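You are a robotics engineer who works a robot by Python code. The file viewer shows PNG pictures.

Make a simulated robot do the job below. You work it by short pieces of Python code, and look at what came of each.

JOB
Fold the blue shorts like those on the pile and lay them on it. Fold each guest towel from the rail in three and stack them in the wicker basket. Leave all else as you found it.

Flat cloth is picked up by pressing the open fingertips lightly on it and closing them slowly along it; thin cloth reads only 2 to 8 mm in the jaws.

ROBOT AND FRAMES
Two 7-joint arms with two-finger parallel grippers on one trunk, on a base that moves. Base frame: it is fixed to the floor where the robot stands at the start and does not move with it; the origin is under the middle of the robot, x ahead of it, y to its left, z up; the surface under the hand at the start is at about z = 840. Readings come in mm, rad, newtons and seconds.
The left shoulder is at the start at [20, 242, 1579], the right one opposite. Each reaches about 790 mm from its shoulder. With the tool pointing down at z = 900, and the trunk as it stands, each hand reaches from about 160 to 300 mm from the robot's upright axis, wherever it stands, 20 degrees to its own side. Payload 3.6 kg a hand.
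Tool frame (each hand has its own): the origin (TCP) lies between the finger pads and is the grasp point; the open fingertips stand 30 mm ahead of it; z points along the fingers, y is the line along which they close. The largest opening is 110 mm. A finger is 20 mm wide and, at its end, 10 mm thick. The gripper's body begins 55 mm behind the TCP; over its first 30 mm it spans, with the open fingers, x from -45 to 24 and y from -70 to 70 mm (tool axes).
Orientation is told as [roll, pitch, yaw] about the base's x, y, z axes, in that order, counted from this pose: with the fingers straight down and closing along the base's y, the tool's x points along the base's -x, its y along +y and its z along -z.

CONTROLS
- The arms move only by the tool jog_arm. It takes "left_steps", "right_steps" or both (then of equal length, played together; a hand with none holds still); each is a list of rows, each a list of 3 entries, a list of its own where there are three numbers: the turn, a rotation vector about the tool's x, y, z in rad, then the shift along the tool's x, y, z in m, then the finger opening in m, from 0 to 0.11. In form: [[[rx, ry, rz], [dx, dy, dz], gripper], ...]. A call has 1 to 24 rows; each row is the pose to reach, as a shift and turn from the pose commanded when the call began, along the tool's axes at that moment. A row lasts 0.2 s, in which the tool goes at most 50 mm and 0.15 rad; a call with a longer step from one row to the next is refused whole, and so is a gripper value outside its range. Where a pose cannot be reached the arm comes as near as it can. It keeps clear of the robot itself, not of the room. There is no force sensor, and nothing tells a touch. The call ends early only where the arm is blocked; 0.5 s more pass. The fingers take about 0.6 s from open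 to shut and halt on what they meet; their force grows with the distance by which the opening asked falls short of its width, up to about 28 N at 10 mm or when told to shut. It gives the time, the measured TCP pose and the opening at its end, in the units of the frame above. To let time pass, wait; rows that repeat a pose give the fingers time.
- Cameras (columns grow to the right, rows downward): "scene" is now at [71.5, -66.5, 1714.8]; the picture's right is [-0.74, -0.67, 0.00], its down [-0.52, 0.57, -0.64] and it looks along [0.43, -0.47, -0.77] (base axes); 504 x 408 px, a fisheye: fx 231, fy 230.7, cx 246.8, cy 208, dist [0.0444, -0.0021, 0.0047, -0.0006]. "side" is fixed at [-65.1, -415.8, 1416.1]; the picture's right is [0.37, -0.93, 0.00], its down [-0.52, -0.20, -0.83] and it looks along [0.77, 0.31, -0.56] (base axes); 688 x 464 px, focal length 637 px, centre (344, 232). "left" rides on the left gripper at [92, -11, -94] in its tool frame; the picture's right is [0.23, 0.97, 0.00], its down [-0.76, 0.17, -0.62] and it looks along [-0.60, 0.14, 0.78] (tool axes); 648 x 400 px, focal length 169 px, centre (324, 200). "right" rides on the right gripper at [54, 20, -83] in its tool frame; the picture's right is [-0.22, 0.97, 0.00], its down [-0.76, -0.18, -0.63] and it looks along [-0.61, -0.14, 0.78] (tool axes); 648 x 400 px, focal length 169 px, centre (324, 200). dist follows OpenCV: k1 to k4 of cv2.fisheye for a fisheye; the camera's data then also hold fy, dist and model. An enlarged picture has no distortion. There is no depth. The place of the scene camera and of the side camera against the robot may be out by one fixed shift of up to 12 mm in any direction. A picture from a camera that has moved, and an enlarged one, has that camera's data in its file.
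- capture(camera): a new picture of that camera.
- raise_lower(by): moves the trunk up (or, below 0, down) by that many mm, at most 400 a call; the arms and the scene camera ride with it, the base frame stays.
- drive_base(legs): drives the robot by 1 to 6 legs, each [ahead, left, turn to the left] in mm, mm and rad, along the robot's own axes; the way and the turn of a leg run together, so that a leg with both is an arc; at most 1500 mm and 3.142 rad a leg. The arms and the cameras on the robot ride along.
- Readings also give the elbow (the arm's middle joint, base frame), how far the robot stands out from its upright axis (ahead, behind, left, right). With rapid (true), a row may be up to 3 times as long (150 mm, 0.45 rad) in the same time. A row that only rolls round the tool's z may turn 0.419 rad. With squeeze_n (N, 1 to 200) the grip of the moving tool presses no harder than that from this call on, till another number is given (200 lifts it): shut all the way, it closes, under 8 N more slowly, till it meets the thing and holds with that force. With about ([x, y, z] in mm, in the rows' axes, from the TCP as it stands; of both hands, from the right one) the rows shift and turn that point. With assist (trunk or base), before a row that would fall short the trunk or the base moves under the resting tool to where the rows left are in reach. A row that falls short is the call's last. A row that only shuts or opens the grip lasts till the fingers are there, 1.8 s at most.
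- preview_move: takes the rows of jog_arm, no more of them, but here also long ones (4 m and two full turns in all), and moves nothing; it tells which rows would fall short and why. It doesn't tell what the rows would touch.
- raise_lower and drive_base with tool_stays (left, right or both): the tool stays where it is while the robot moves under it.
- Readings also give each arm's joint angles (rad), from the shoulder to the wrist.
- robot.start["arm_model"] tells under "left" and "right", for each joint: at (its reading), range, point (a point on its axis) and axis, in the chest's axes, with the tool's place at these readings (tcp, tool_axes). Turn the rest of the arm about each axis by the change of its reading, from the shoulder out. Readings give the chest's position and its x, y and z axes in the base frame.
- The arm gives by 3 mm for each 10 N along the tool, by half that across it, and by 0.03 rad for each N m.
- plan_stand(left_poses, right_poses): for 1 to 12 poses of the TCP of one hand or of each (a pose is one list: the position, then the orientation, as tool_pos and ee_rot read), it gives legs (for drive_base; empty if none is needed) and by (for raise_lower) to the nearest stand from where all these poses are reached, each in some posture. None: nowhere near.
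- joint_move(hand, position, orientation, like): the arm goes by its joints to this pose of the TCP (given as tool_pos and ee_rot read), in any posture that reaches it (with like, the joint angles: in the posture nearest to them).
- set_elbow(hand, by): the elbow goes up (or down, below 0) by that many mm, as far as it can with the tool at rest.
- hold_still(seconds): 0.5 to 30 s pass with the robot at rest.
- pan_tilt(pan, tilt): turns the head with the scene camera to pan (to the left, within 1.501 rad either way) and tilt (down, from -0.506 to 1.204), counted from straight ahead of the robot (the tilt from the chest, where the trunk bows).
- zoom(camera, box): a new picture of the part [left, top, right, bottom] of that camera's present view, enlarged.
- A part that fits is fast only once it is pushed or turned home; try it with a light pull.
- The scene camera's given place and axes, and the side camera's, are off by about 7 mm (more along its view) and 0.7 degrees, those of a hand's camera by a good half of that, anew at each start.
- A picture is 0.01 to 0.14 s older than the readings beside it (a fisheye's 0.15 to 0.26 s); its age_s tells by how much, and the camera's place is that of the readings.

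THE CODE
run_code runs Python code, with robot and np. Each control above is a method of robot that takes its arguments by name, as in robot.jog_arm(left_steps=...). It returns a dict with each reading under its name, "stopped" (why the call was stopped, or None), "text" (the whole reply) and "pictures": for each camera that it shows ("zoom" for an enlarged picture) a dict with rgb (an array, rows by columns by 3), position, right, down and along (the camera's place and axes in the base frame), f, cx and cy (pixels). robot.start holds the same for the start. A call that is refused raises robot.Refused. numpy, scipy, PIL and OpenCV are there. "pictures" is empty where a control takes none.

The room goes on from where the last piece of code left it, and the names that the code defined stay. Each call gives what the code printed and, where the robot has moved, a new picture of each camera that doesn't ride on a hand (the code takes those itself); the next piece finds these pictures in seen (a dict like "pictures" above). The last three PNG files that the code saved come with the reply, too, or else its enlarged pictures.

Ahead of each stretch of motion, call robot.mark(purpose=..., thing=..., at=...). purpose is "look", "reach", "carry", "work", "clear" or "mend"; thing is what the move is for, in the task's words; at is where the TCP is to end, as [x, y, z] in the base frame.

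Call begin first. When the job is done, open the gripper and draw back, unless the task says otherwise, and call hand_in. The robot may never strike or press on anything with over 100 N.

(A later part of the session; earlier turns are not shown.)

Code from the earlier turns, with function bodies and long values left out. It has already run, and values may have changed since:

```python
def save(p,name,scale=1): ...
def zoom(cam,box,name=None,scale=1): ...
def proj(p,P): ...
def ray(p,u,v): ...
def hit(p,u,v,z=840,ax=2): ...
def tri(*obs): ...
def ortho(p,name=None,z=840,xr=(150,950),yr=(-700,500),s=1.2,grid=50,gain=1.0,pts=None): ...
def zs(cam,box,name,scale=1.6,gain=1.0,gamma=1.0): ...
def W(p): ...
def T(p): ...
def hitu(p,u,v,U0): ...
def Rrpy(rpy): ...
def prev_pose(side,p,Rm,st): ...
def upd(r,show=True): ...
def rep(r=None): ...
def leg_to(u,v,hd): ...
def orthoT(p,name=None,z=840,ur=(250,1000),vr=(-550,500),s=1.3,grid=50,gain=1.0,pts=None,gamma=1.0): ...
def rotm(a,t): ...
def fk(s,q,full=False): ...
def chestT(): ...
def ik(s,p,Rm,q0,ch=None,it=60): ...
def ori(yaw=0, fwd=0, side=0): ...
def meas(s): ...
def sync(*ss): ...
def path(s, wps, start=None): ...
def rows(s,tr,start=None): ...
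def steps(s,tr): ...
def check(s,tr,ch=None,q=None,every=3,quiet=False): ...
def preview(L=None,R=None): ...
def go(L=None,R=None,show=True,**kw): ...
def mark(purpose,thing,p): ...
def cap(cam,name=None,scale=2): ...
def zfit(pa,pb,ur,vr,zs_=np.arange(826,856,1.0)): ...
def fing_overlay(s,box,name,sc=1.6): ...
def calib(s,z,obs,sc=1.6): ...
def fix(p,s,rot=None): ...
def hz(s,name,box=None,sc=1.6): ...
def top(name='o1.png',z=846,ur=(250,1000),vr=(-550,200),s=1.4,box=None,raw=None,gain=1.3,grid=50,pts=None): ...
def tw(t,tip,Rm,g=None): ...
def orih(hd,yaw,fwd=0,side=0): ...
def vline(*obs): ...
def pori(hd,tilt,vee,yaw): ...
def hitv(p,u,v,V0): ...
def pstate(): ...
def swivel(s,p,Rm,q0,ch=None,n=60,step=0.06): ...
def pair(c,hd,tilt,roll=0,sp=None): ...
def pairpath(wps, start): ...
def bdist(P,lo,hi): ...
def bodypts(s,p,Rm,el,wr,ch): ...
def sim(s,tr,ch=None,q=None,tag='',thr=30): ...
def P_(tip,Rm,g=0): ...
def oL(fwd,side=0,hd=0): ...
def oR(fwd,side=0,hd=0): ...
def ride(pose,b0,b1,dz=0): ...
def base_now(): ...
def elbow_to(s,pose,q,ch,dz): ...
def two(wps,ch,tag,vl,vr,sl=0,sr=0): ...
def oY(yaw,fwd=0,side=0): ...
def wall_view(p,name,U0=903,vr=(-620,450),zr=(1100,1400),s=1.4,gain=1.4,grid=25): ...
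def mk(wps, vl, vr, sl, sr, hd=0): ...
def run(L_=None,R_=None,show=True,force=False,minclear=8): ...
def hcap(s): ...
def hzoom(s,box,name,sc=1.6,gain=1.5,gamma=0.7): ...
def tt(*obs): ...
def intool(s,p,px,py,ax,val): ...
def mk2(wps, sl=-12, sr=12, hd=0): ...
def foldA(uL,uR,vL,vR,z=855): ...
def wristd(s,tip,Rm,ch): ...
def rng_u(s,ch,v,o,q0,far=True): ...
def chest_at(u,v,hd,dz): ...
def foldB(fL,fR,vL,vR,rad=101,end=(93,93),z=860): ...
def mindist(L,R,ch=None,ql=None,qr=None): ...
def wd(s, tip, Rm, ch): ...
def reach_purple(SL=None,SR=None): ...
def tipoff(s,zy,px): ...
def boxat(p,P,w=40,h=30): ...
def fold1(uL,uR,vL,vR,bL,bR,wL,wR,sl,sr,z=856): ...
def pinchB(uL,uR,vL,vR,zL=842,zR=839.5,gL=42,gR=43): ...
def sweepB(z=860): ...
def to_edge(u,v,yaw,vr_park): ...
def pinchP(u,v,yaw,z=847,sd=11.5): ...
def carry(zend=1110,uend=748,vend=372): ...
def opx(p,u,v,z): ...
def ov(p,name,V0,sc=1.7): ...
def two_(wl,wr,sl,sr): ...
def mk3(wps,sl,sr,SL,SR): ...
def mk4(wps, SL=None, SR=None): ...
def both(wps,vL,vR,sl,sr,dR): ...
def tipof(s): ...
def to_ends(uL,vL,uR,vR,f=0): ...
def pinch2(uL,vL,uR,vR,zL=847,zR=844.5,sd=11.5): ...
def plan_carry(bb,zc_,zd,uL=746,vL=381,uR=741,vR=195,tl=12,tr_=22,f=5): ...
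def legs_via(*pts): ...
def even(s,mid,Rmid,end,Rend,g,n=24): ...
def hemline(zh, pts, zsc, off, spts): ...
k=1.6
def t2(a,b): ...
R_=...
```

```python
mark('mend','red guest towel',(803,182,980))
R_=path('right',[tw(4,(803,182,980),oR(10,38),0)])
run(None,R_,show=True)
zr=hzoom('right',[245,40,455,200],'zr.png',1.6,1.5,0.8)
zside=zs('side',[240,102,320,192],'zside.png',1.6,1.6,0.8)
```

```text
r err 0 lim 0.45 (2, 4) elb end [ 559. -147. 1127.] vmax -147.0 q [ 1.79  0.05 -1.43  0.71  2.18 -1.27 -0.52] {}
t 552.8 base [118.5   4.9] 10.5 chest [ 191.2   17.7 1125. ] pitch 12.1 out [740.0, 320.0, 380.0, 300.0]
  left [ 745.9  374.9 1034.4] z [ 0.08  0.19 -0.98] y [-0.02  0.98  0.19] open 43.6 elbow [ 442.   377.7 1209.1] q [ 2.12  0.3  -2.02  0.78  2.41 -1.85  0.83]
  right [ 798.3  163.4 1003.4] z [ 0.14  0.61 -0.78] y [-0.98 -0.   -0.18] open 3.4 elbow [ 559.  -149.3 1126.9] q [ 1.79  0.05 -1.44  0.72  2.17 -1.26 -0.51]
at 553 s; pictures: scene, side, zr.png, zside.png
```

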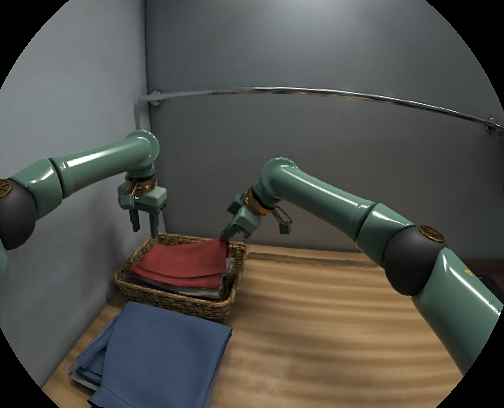

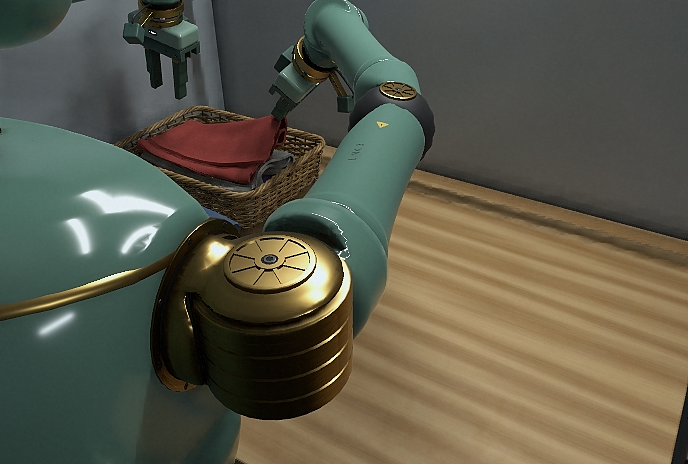

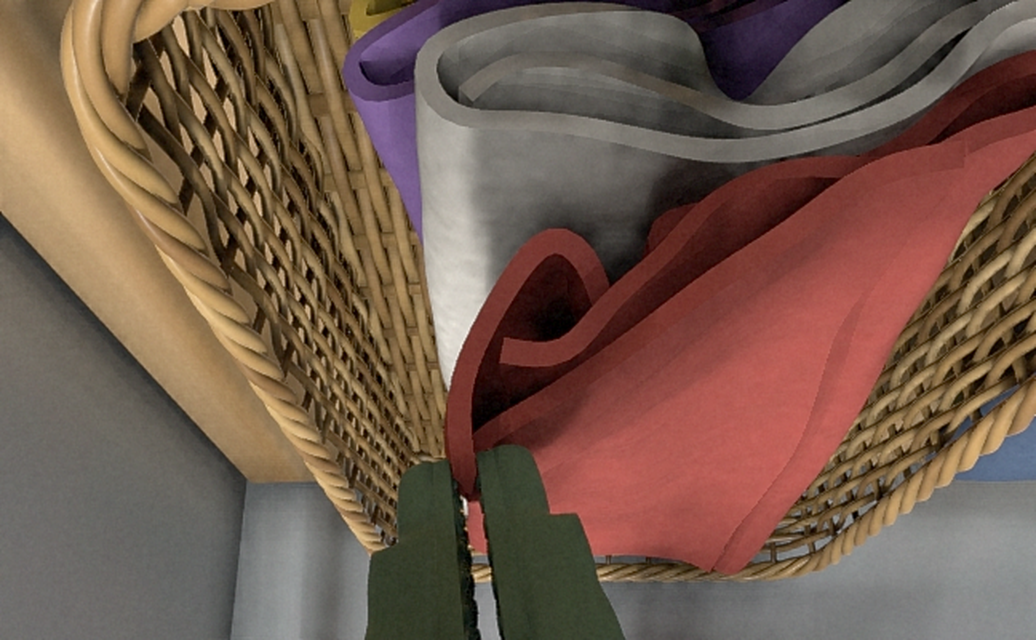

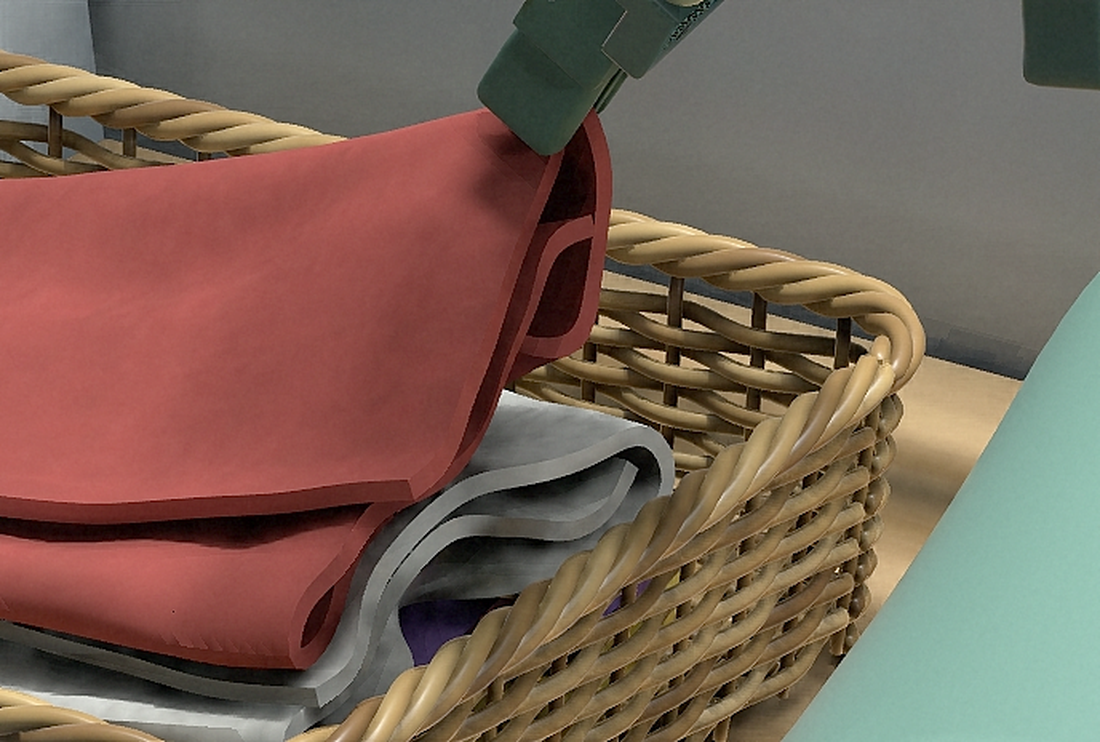

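```python
zr2=hzoom('right',[325,75,415,155],'zr.png',1.6,1.9,0.75)
zside2=zs('side',[262,112,302,162],'zside.png',1.6,1.9,0.75)
zsc=zs('scene',[195,225,255,285],'zsc.png',1.8,1.6,0.8)
```

```text
at 553 s; pictures: zr.png, zside.png, zsc.png
```

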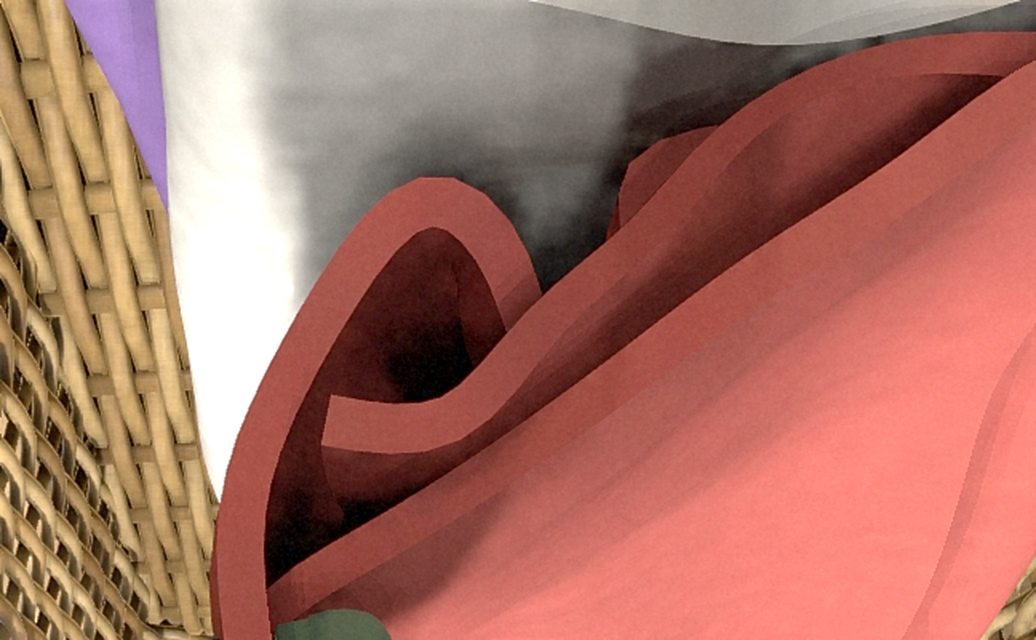

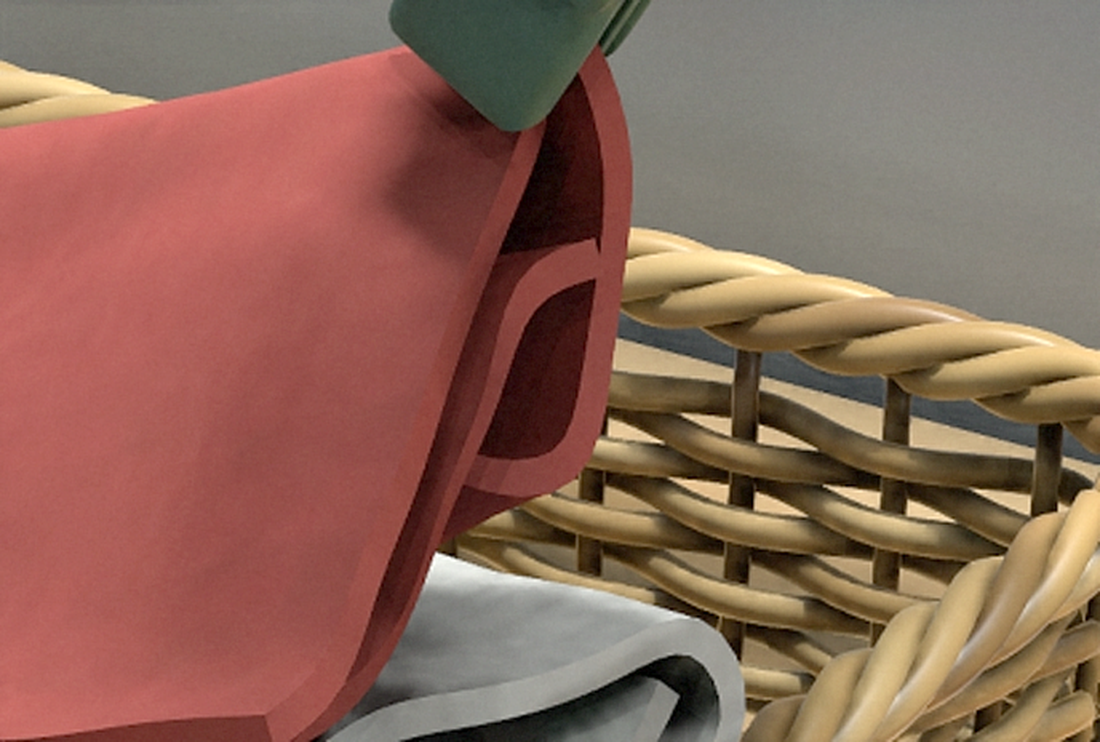

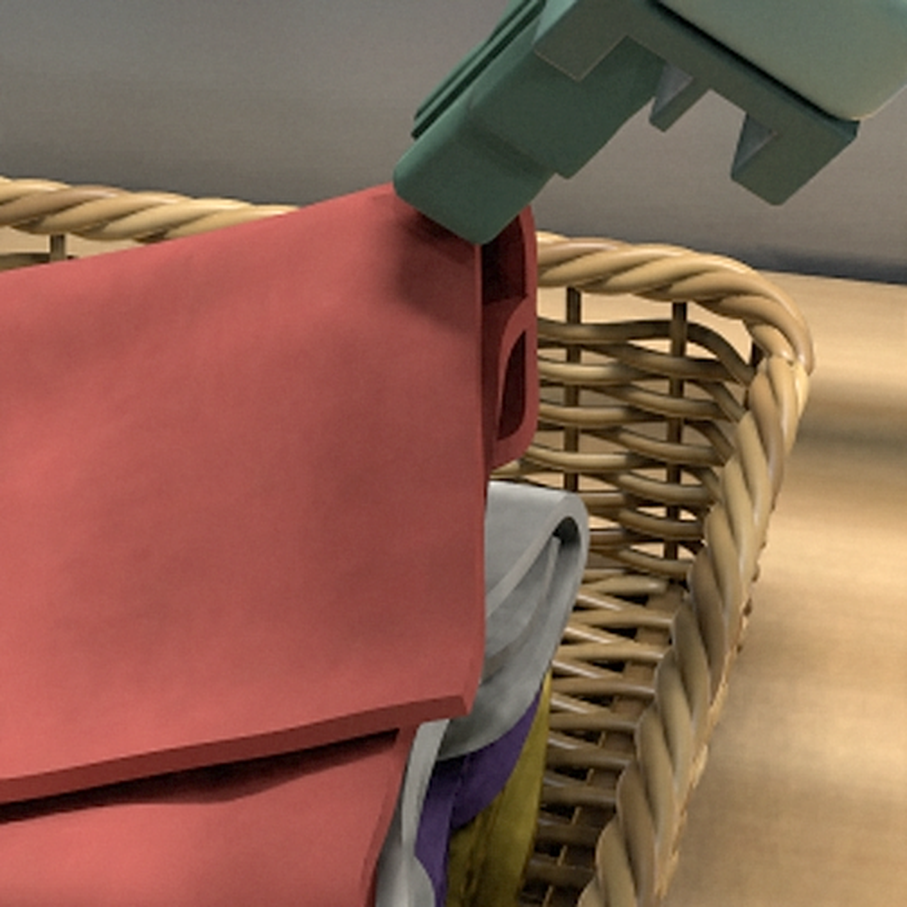

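```python
for p,l in (((824,181,976),15),((826,181,950),16)):
    print(wd('right',np.array(p,float),oR(l,38),chestT()))
mark('mend','red guest towel',(826,181,952))
R_=path('right',[tw(3,(824,181,978),oR(15,38),0),tw(6,(826,181,952),oR(16,38),0)])
run(None,R_,show=True)
zr=hzoom('right',[265,40,475,200],'zr.png',1.6,1.5,0.8)
zside=zs('side',[240,102,320,192],'zside.png',1.6,1.6,0.8)
```

```text
587.75640998047
586.5336395365981
   r err 0 lim 0.43 (2, 3) elb end [ 558. -142. 1112.] vmax -139.0 q [ 1.74  0.03 -1.46  0.66  2.11 -1.13 -0.65] {}
t 554.4 base [118.5   4.9] 10.5 chest [ 191.4   17.8 1125. ] pitch 12.1 out [750.0, 320.0, 390.0, 300.0]
  left [ 746.   374.9 1034.3] z [ 0.08  0.19 -0.98] y [-0.02  0.98  0.19] open 43.6 elbow [ 442.   377.7 1209.1] q [ 2.12  0.3  -2.02  0.78  2.41 -1.85  0.83]
  right [819.2 162.5 974.6] z [ 0.22  0.62 -0.76] y [-0.96  0.   -0.27] open 3.4 elbow [ 557.  -142.5 1110. ] q [ 1.73  0.03 -1.43  0.66  2.07 -1.15 -0.64]
at 554 s; pictures: scene, side, zr.png, zside.png
```

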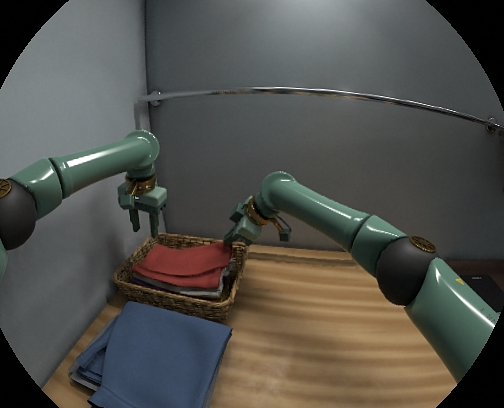

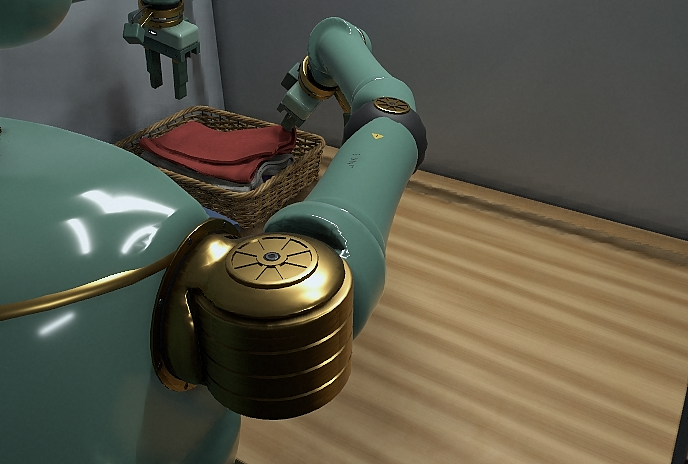

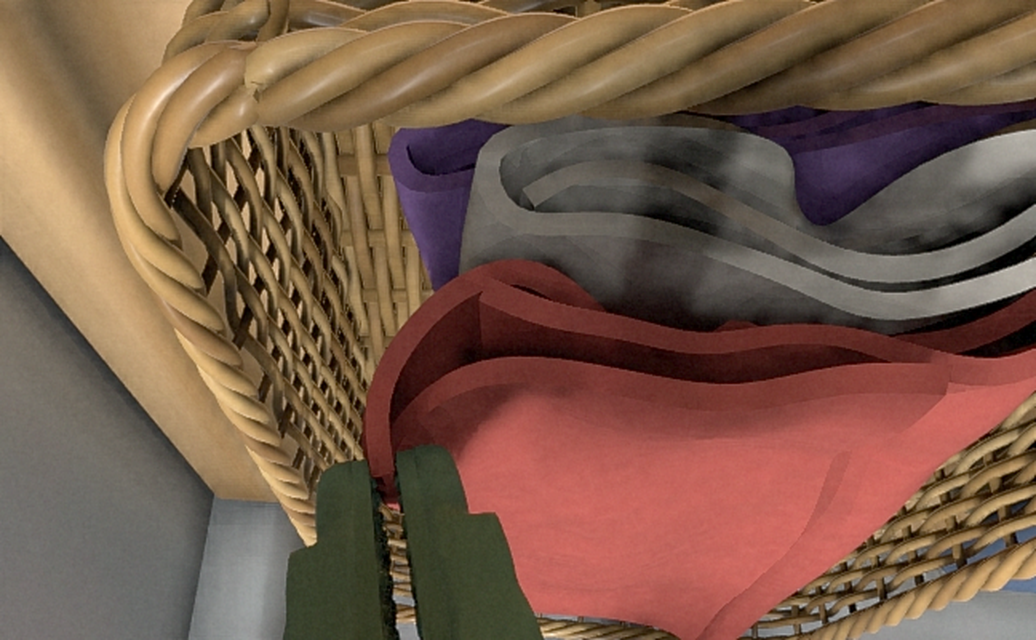

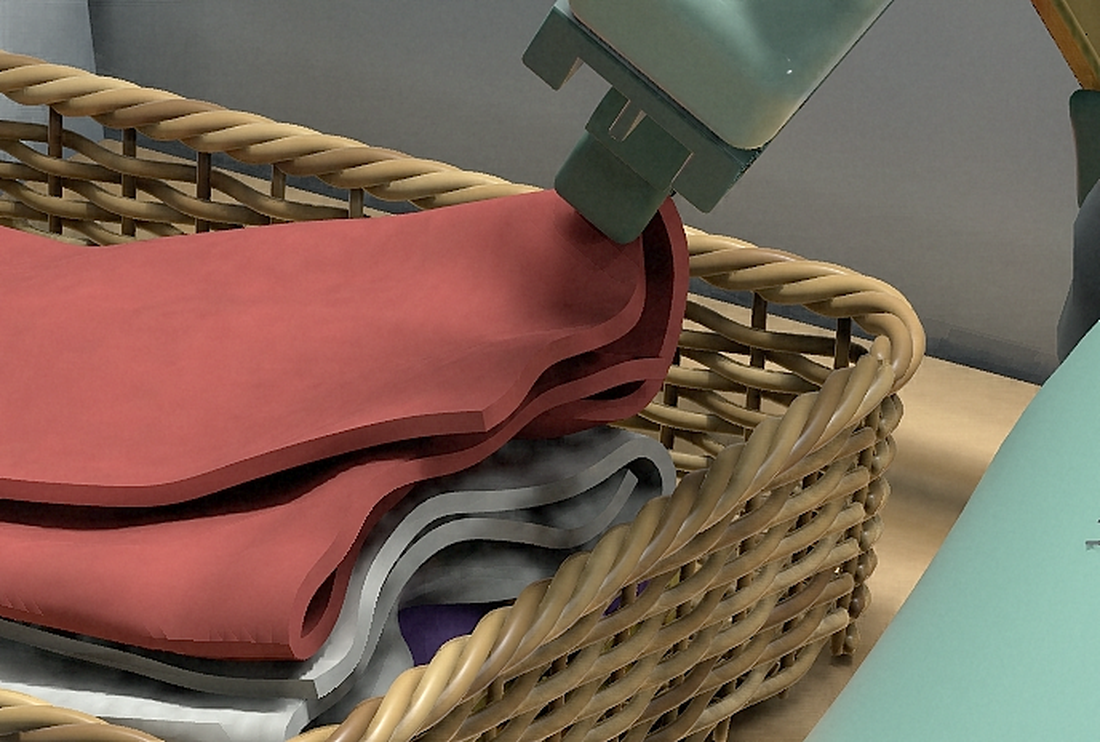

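```python
for p,l in (((815,181,946),11),((800,181,943),5),((790,181,941),2),((790,181,941),0)):
    print(wd('right',np.array(p,float),oR(l,38),chestT()))
mark('mend','red guest towel',(792,181,942))
R_=path('right',[tw(2,(816,181,947),oR(12,38),0),tw(4,(802,181,944),oR(6,38),0),tw(6,(792,181,942),oR(3,38),0)])
run(None,R_,show=True)
zr=hzoom('right',[235,40,465,210],'zr.png',1.6,1.5,0.8)
zside=zs('side',[240,102,320,192],'zside.png',1.6,1.6,0.8)
```

```text
589.6879708630624
592.3548808333406
591.5267392567391
596.9565177865908
   r err 0 lim 0.4 (2, 5) elb end [ 555. -133. 1104.] vmax -132.0 q [ 1.71  0.   -1.35  0.6   2.21 -1.36 -0.53] {}
t 556.0 base [118.5   4.9] 10.5 chest [ 190.5   17.5 1126.3] pitch 12.0 out [740.0, 320.0, 380.0, 300.0]
  left [ 745.6  374.7 1034.4] z [ 0.08  0.19 -0.98] y [-0.02  0.98  0.19] open 43.6 elbow [ 442.   377.7 1210.1] q [ 2.11  0.3  -2.02  0.78  2.41 -1.84  0.83]
  right [790.2 162.  966.6] z [ 0.04  0.61 -0.79] y [-1.   -0.   -0.06] open 3.4 elbow [ 554.8 -134.6 1110. ] q [ 1.73  0.   -1.43  0.6   2.27 -1.33 -0.55]
at 556 s; pictures: scene, side, zr.png, zside.png
```

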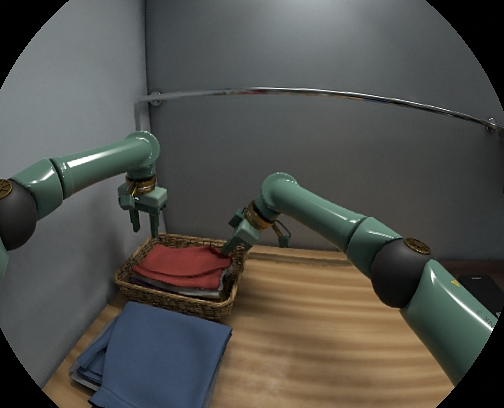

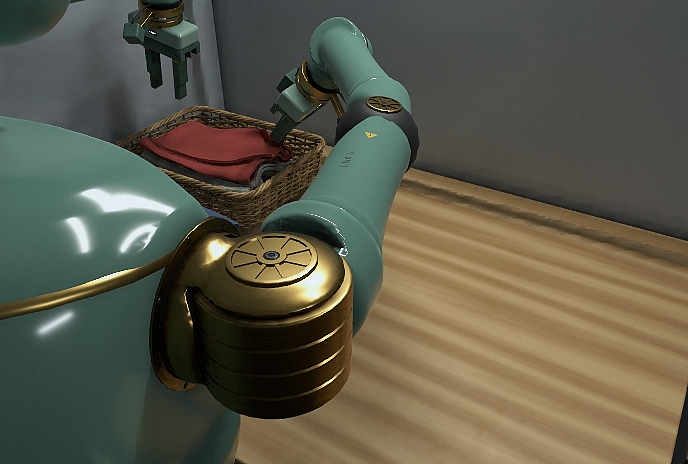

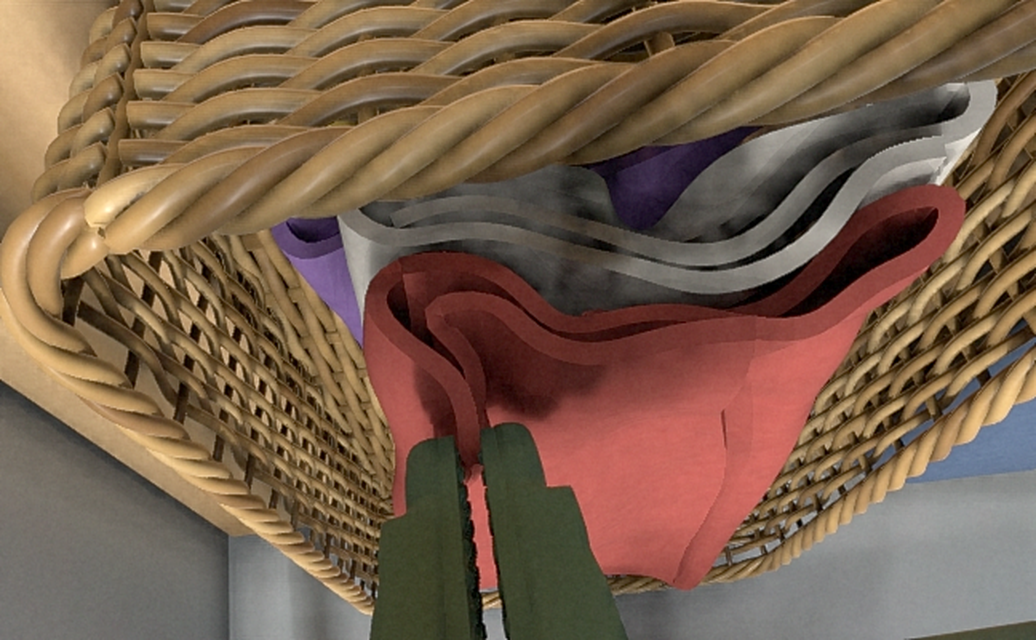

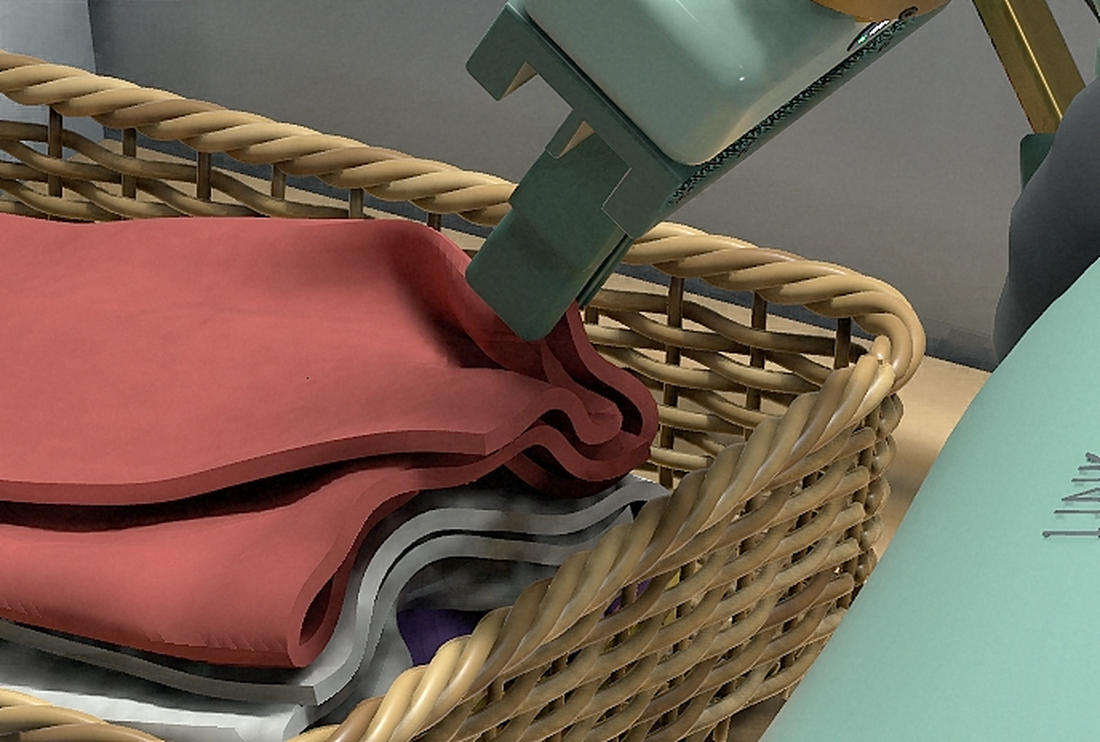

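```python
def t2(a,b): return tt((zr,a[0]/k,a[1]/k),(zside,b[0]/k,b[1]/k))
print('top corner',t2((755,340),(485,435)))
print('near fold',t2((955,200),(300,660)))
print('inner tip',t2((403,267),(640,440)))
print('J',t2((430,310),(618,425)))
zsc=zs('scene',[125,215,255,315],'zsc.png',1.8,1.3,0.85)
zside2=zs('side',[125,105,305,205],'zside2.png',1.6,1.4,0.85)
zl=hzoom('left',[200,60,460,300],'zl.png',1.6,1.3,0.85)
```

```text
top corner (array([743.3, 158. , 939.7]), [4.0, 4.0])
near fold (array([697.7, 171.8, 908.2]), [2.9, 2.9])
inner tip (array([800.1, 160. , 912.3]), [5.5, 5.5])
J (array([796.6, 164.3, 917.4]), [4.0, 4.0])
at 556 s; pictures: zsc.png, zside2.png, zl.png
```

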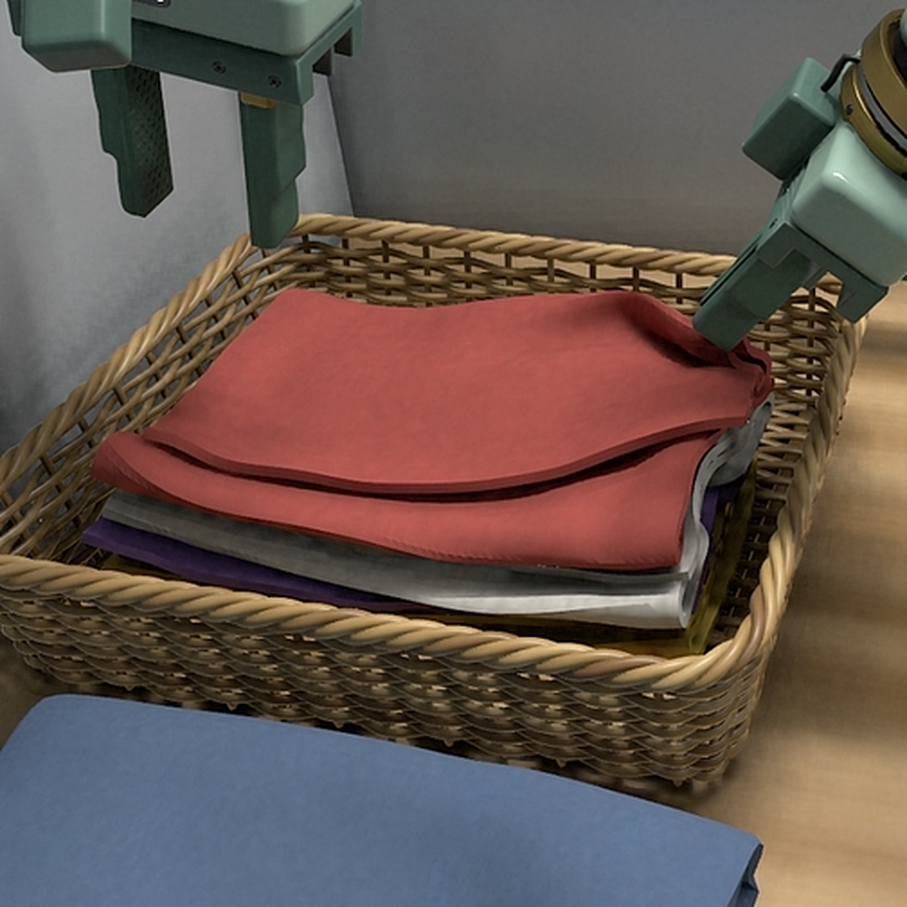

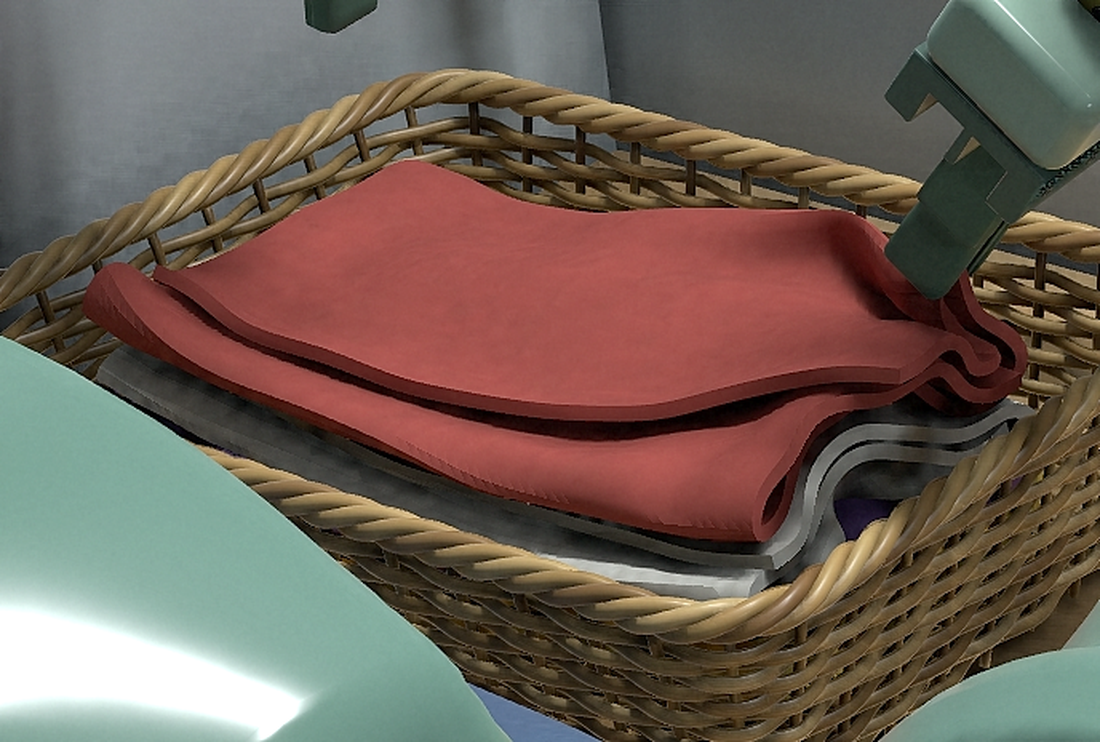

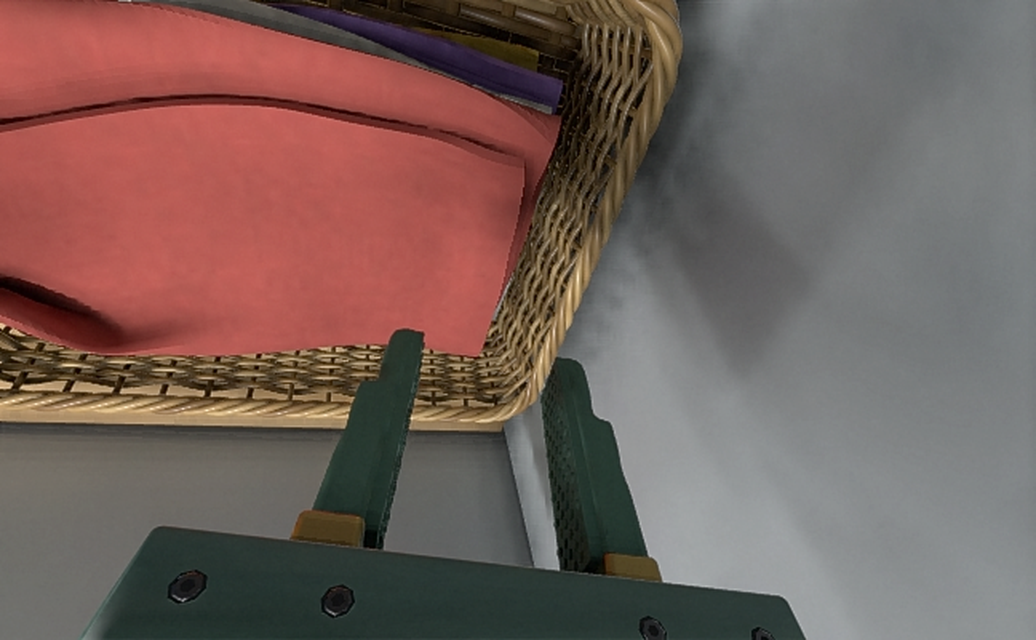

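```python
print(np.round(oR(45,0,0),3)); print(np.round(oR(45,0,18),3)); print(np.round(oR(42,5,18),3))
m=1.8
# flap near edge: triangulate by planes
for nm,(x,y) in dict(c=(897,372),e1=(830,367),e2=(770,372),e3=(700,393),e4=(620,407),e5=(500,398)).items():
    print(nm,[np.round(hit(zside2,x/k,y/k,Z)).tolist() for Z in (920,930,940)])
for nm,(x,y) in dict(c=(745,418),e1=(690,424),e2=(640,440),e3=(580,463),e4=(500,482),e5=(400,485)).items():
    print('sc',nm,[np.round(hit(zsc,x/m,y/m,Z)).tolist() for Z in (920,930,940)])
R_=path('right',[tw(2,(802,181,946),oR(7,38),18),tw(4,(800,180,968),oR(12,33),24),tw(11,(712,180,962),oR(44,2,18),24)])
print(sim(None,R_) if False else '')
import inspect; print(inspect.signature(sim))
```

```text
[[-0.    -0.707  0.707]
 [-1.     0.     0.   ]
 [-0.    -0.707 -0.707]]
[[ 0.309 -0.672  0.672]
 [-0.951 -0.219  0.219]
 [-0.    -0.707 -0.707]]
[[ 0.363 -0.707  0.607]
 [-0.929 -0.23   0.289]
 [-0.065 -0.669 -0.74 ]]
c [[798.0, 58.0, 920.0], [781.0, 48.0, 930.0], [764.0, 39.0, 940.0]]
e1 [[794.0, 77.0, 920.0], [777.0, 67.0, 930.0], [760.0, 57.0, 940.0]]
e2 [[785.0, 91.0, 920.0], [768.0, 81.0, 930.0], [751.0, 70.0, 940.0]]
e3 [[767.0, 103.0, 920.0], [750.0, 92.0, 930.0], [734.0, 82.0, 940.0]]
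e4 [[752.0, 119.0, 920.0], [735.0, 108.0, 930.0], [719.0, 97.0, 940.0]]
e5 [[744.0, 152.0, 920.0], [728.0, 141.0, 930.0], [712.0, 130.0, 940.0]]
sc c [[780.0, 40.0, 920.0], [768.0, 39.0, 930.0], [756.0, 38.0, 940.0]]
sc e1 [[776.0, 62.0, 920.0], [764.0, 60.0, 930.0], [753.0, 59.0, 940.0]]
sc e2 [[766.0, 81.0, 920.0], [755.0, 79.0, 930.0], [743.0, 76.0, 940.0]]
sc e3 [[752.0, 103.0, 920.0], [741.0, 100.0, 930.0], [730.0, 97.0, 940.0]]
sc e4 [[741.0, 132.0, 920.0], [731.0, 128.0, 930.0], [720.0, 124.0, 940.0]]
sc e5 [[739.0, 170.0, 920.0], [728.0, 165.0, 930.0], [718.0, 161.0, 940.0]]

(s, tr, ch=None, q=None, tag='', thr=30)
at 556 s; pictures: none, as the robot has not moved
```

```python
for nm,(x,y) in dict(c=(897,372),e1=(830,367),e2=(770,372),e3=(700,393),e4=(620,407),e5=(500,398)).items():
    print(nm,[np.round(T(hit(zside2,x/k,y/k,Z))).tolist() for Z in (920,930,940)])
R_=path('right',[tw(2,(803,181,946),oR(7,38),18),tw(4,(800,180,970),oR(12,33),24),tw(11,(716,182,960),oR(44,2,18),24)])
_=sim('right',R_)
```

```text
c [[778.0, 188.0, 920.0], [762.0, 176.0, 930.0], [747.0, 164.0, 940.0]]
e1 [[771.0, 206.0, 920.0], [756.0, 193.0, 930.0], [740.0, 181.0, 940.0]]
e2 [[760.0, 218.0, 920.0], [745.0, 206.0, 930.0], [729.0, 193.0, 940.0]]
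e3 [[740.0, 227.0, 920.0], [725.0, 214.0, 930.0], [710.0, 201.0, 940.0]]
e4 [[722.0, 241.0, 920.0], [707.0, 227.0, 930.0], [693.0, 214.0, 940.0]]
e5 [[709.0, 273.0, 920.0], [695.0, 259.0, 930.0], [681.0, 245.0, 940.0]]
   r err 0 lim 0.4 (2, 1) elb end [ 541. -141. 1221.] vmax -132.0 q [ 2.14  0.01 -2.02  1.55  1.45 -1.2   0.39] {}
at 556 s; pictures: none, as the robot has not moved
```

```python
mark('mend','red guest towel',(716,182,960))
run(None,R_,show=True)
zr=hzoom('right',[215,60,455,240],'zr.png',1.6,1.5,0.8)
zside=zs('side',[215,102,320,192],'zside.png',1.6,1.6,0.8)
zsc=zs('scene',[150,215,255,315],'zsc.png',1.8,1.3,0.85)
```

```text
r err 0 lim 0.4 (2, 1) elb end [ 541. -141. 1221.] vmax -132.0 q [ 2.14  0.01 -2.02  1.55  1.45 -1.2   0.39] {}
t 559.0 base [118.5   4.9] 10.5 chest [ 190.8   17.7 1125.8] pitch 12.0 out [720.0, 320.0, 380.0, 300.0]
  left [ 745.8  374.8 1034.4] z [ 0.08  0.19 -0.98] y [-0.02  0.98  0.19] open 43.6 elbow [ 442.   377.7 1210.1] q [ 2.11  0.3  -2.02  0.78  2.41 -1.84  0.83]
  right [695.3 174.7 982.5] z [ 0.65  0.25 -0.72] y [-0.68 -0.22 -0.69] open 23.6 elbow [ 547.9 -149.1 1204. ] q [ 2.08  0.04 -1.93  1.56  1.42 -1.28  0.38]
at 559 s; pictures: scene, side, zr.png, zside.png, zsc.png
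```

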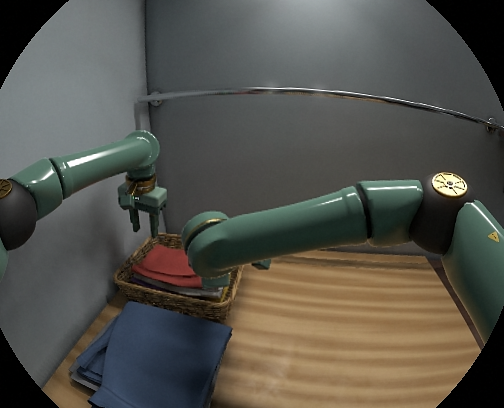

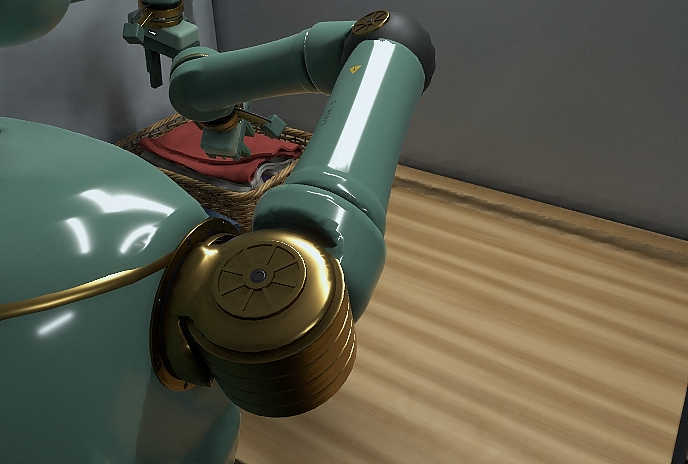

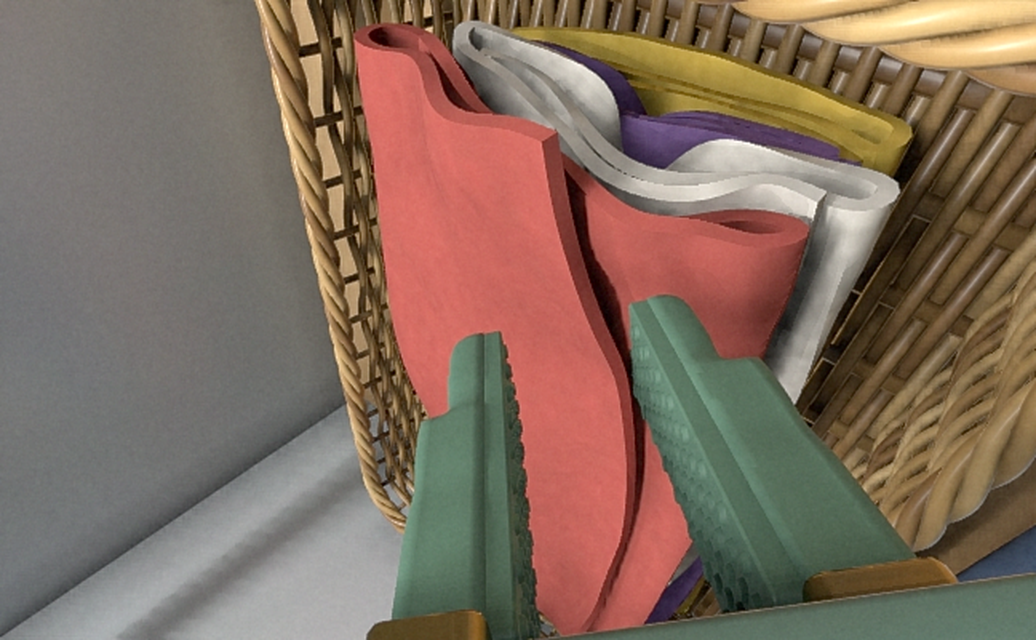

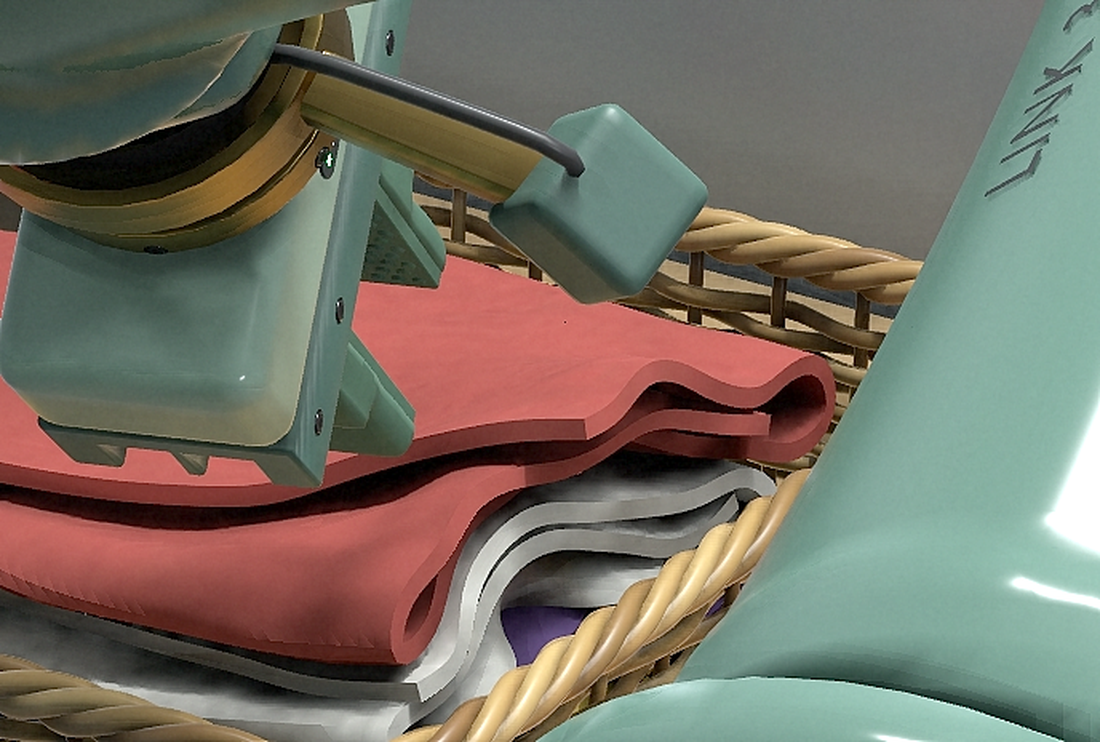

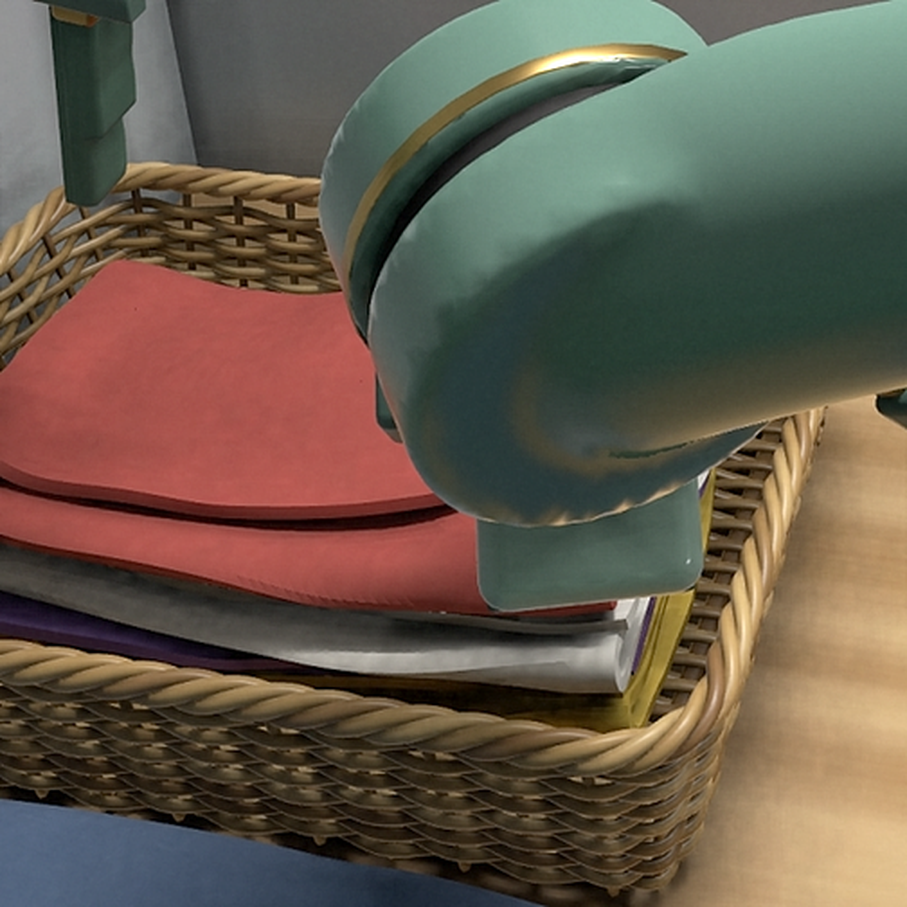

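```python
def t2(a,b): return tt((zr,a[0]/k,a[1]/k),(zside,b[0]/k,b[1]/k))
print('top corner up',t2((542,141),(585,420)))
print('top corner low',t2((557,133),(584,440)))
print('near fold',t2((808,228),(400,660)))
print('inner tip',t2((422,42),(768,420)))
print('far fold',t2((356,36),(833,390)))
print('hump',t2((440,112),(665,360)))
# edge by plane matching
def curve(pic,pts,Vs):
    return [[np.round(hitv(pic,x/k,y/k,V)).tolist() for V in Vs] for x,y in pts]
hp=[(548,190),(556,230),(572,280),(598,335),(615,380),(625,440),(622,520)]
sp=[(585,420),(520,420),(470,426),(420,438),(330,455),(260,482),(170,483)]
import numpy as np
def ray(pic,x,y):
    d=np.array(pic['along'])+np.array(pic['right'])*(x/k-pic['cx'])/pic['f']+np.array(pic['down'])*(y/k-pic['cy'])/pic['f']
    return np.array(pic['position'],float),d/np.linalg.norm(d)
spp=np.array(sp,float); ts=np.linspace(0,len(sp)-1,200)
spi=np.c_[np.interp(ts,range(len(sp)),spp[:,0]),np.interp(ts,range(len(sp)),spp[:,1])]
def sdist(a,b):
    p,d=ray(zr,*a); q,e=ray(zside,*b); n=np.cross(d,e); n/=np.linalg.norm(n); return (q-p)@n
off=sdist((542,141),(585,420)); print('off',off)
for a in hp:
    ds=[abs(sdist(a,b)-off) for b in spi]; i=int(np.argmin(ds))
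    print(a,spi[i].round(),round(ds[i],1),t2(a,spi[i]))
print('finger near inner tip corner (-v side)',t2((632,303),(413,415)))
print('finger far inner tip corner',t2((500,334),(440,287)))
```

```text
top corner up (array([730.7, 148.2, 955.3]), [1.7, 1.7])
top corner low (array([730.7, 148.5, 951. ]), [2.0, 2.0])
near fold (array([694.2, 168. , 912.9]), [2.8, 2.8])
inner tip (array([789.2, 150.1, 928.7]), [0.8, 0.8])
far fold (array([826.2, 159. , 917.8]), [0.2, 0.2])
hump (array([752.8, 147.1, 958.8]), [0.2, 0.2])
off -3.464924892292606
(548, 190) [548. 420.] 0.1 (array([ 593.9,   76. , 1076.2]), [17.0, 17.0])
(556, 230) [511. 421.] 0.1 (array([ 581.1,   67.9, 1084.2]), [18.4, 18.4])
(572, 280) [457. 429.] 0.1 (array([ 565.3,   57.1, 1094. ]), [21.2, 21.2])
(598, 335) [386. 444.] 0.2 (array([ 556.1,   50.4, 1099.6]), [26.0, 26.0])
(615, 380) [315. 461.] 0.0 (array([ 552.8,   48.5, 1100.5]), [30.8, 30.8])
(625, 440) [194. 483.] 0.0 (array([ 547.2,   46.3, 1101.4]), [38.0, 38.0])
(622, 520) [170. 483.] 17.8 (array([787.4, 271.4, 929.5]), [39.3, 39.3])
finger near inner tip corner (-v side) (array([ 588.5,   74.4, 1080.8]), [25.1, 25.1])
finger far inner tip corner (array([ 478.8,   -7.1, 1148.9]), [10.9, 10.9])
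at 559 s; pictures: none, as the robot has not moved
```

```python
zl=hzoom('left',[130,50,290,230],'zl.png',1.6,1.3,0.85)
for a in [(542,141)]+hp:
    print(a,[np.round(T(hit(zr,a[0]/k,a[1]/k,Z))).tolist() for Z in (925,932,940)])
print('inner flap pts')
for a in [(575,165),(600,195),(620,260),(660,260),(720,230),(800,235),(780,310)]:
    print(a,[np.round(T(hit(zr,a[0]/k,a[1]/k,Z))).tolist() for Z in (915,922,930)])
```

```text
(542, 141) [[828.0, 170.0, 925.0], [818.0, 166.0, 932.0], [807.0, 161.0, 940.0]]
(548, 190) [[828.0, 178.0, 925.0], [818.0, 174.0, 932.0], [807.0, 168.0, 940.0]]
(556, 230) [[827.0, 185.0, 925.0], [818.0, 180.0, 932.0], [807.0, 174.0, 940.0]]
(572, 280) [[825.0, 193.0, 925.0], [815.0, 188.0, 932.0], [804.0, 182.0, 940.0]]
(598, 335) [[819.0, 202.0, 925.0], [810.0, 196.0, 932.0], [799.0, 189.0, 940.0]]
(615, 380) [[815.0, 210.0, 925.0], [806.0, 204.0, 932.0], [796.0, 196.0, 940.0]]
(625, 440) [[814.0, 223.0, 925.0], [805.0, 216.0, 932.0], [795.0, 208.0, 940.0]]
(622, 520) [[819.0, 247.0, 925.0], [810.0, 238.0, 932.0], [799.0, 228.0, 940.0]]
inner flap pts
(575, 165) [[832.0, 178.0, 915.0], [823.0, 174.0, 922.0], [812.0, 169.0, 930.0]]
(600, 195) [[825.0, 181.0, 915.0], [817.0, 177.0, 922.0], [807.0, 172.0, 930.0]]
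(620, 260) [[821.0, 192.0, 915.0], [813.0, 187.0, 922.0], [803.0, 181.0, 930.0]]
(660, 260) [[810.0, 188.0, 915.0], [802.0, 183.0, 922.0], [793.0, 178.0, 930.0]]
(720, 230) [[794.0, 178.0, 915.0], [787.0, 174.0, 922.0], [779.0, 169.0, 930.0]]
(800, 235) [[775.0, 173.0, 915.0], [769.0, 169.0, 922.0], [762.0, 165.0, 930.0]]
(780, 310) [[779.0, 187.0, 915.0], [773.0, 182.0, 922.0], [766.0, 177.0, 930.0]]
at 559 s; pictures: zl.png
```

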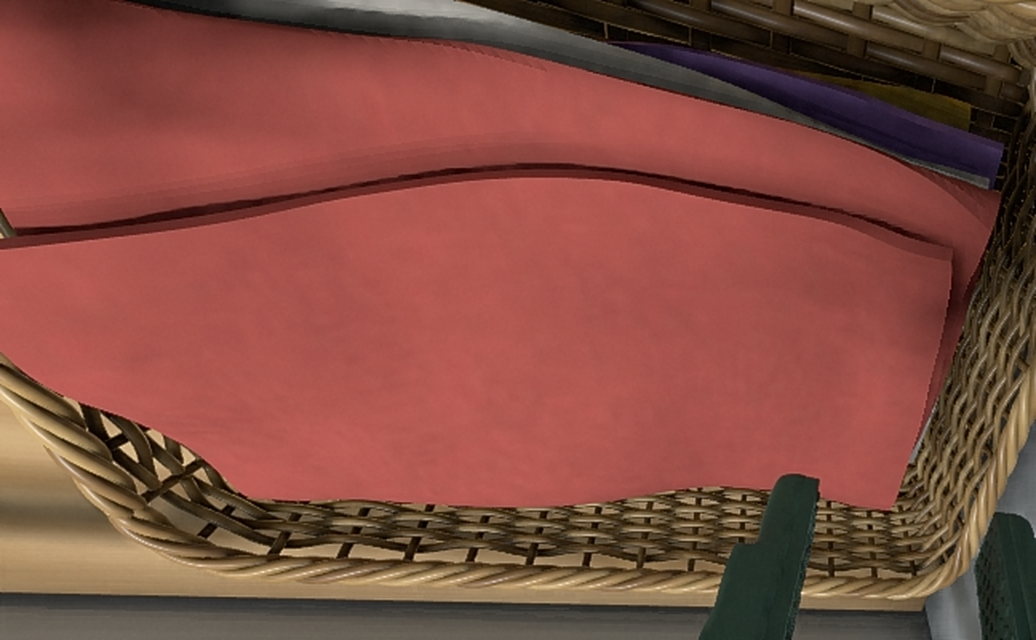

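```python
print(np.round(T(zr['position'])), zr['f'],zr['cx'],zr['cy'], np.round(zr['along'],3), zr['rgb'].shape)
p,d=ray(zr,542,141)
for Z in (925,940): print(np.round(T(p+d*(Z-p[2])/d[2])))
print(np.round(hitv(zr,542/k,141/k,160)), np.round(hitv(zr,808/k,228/k,170)))
print(np.round(hit(zr,542/k,141/k,940)), np.round(hit(zr,808/k,228/k,915)))
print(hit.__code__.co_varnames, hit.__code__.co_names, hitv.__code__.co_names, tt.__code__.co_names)
```

```text
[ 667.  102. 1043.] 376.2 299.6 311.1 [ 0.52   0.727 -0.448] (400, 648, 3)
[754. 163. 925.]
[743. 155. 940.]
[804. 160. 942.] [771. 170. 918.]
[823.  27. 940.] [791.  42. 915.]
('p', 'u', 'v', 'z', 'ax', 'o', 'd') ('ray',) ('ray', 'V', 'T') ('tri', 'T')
at 559 s; pictures: none, as the robot has not moved
```

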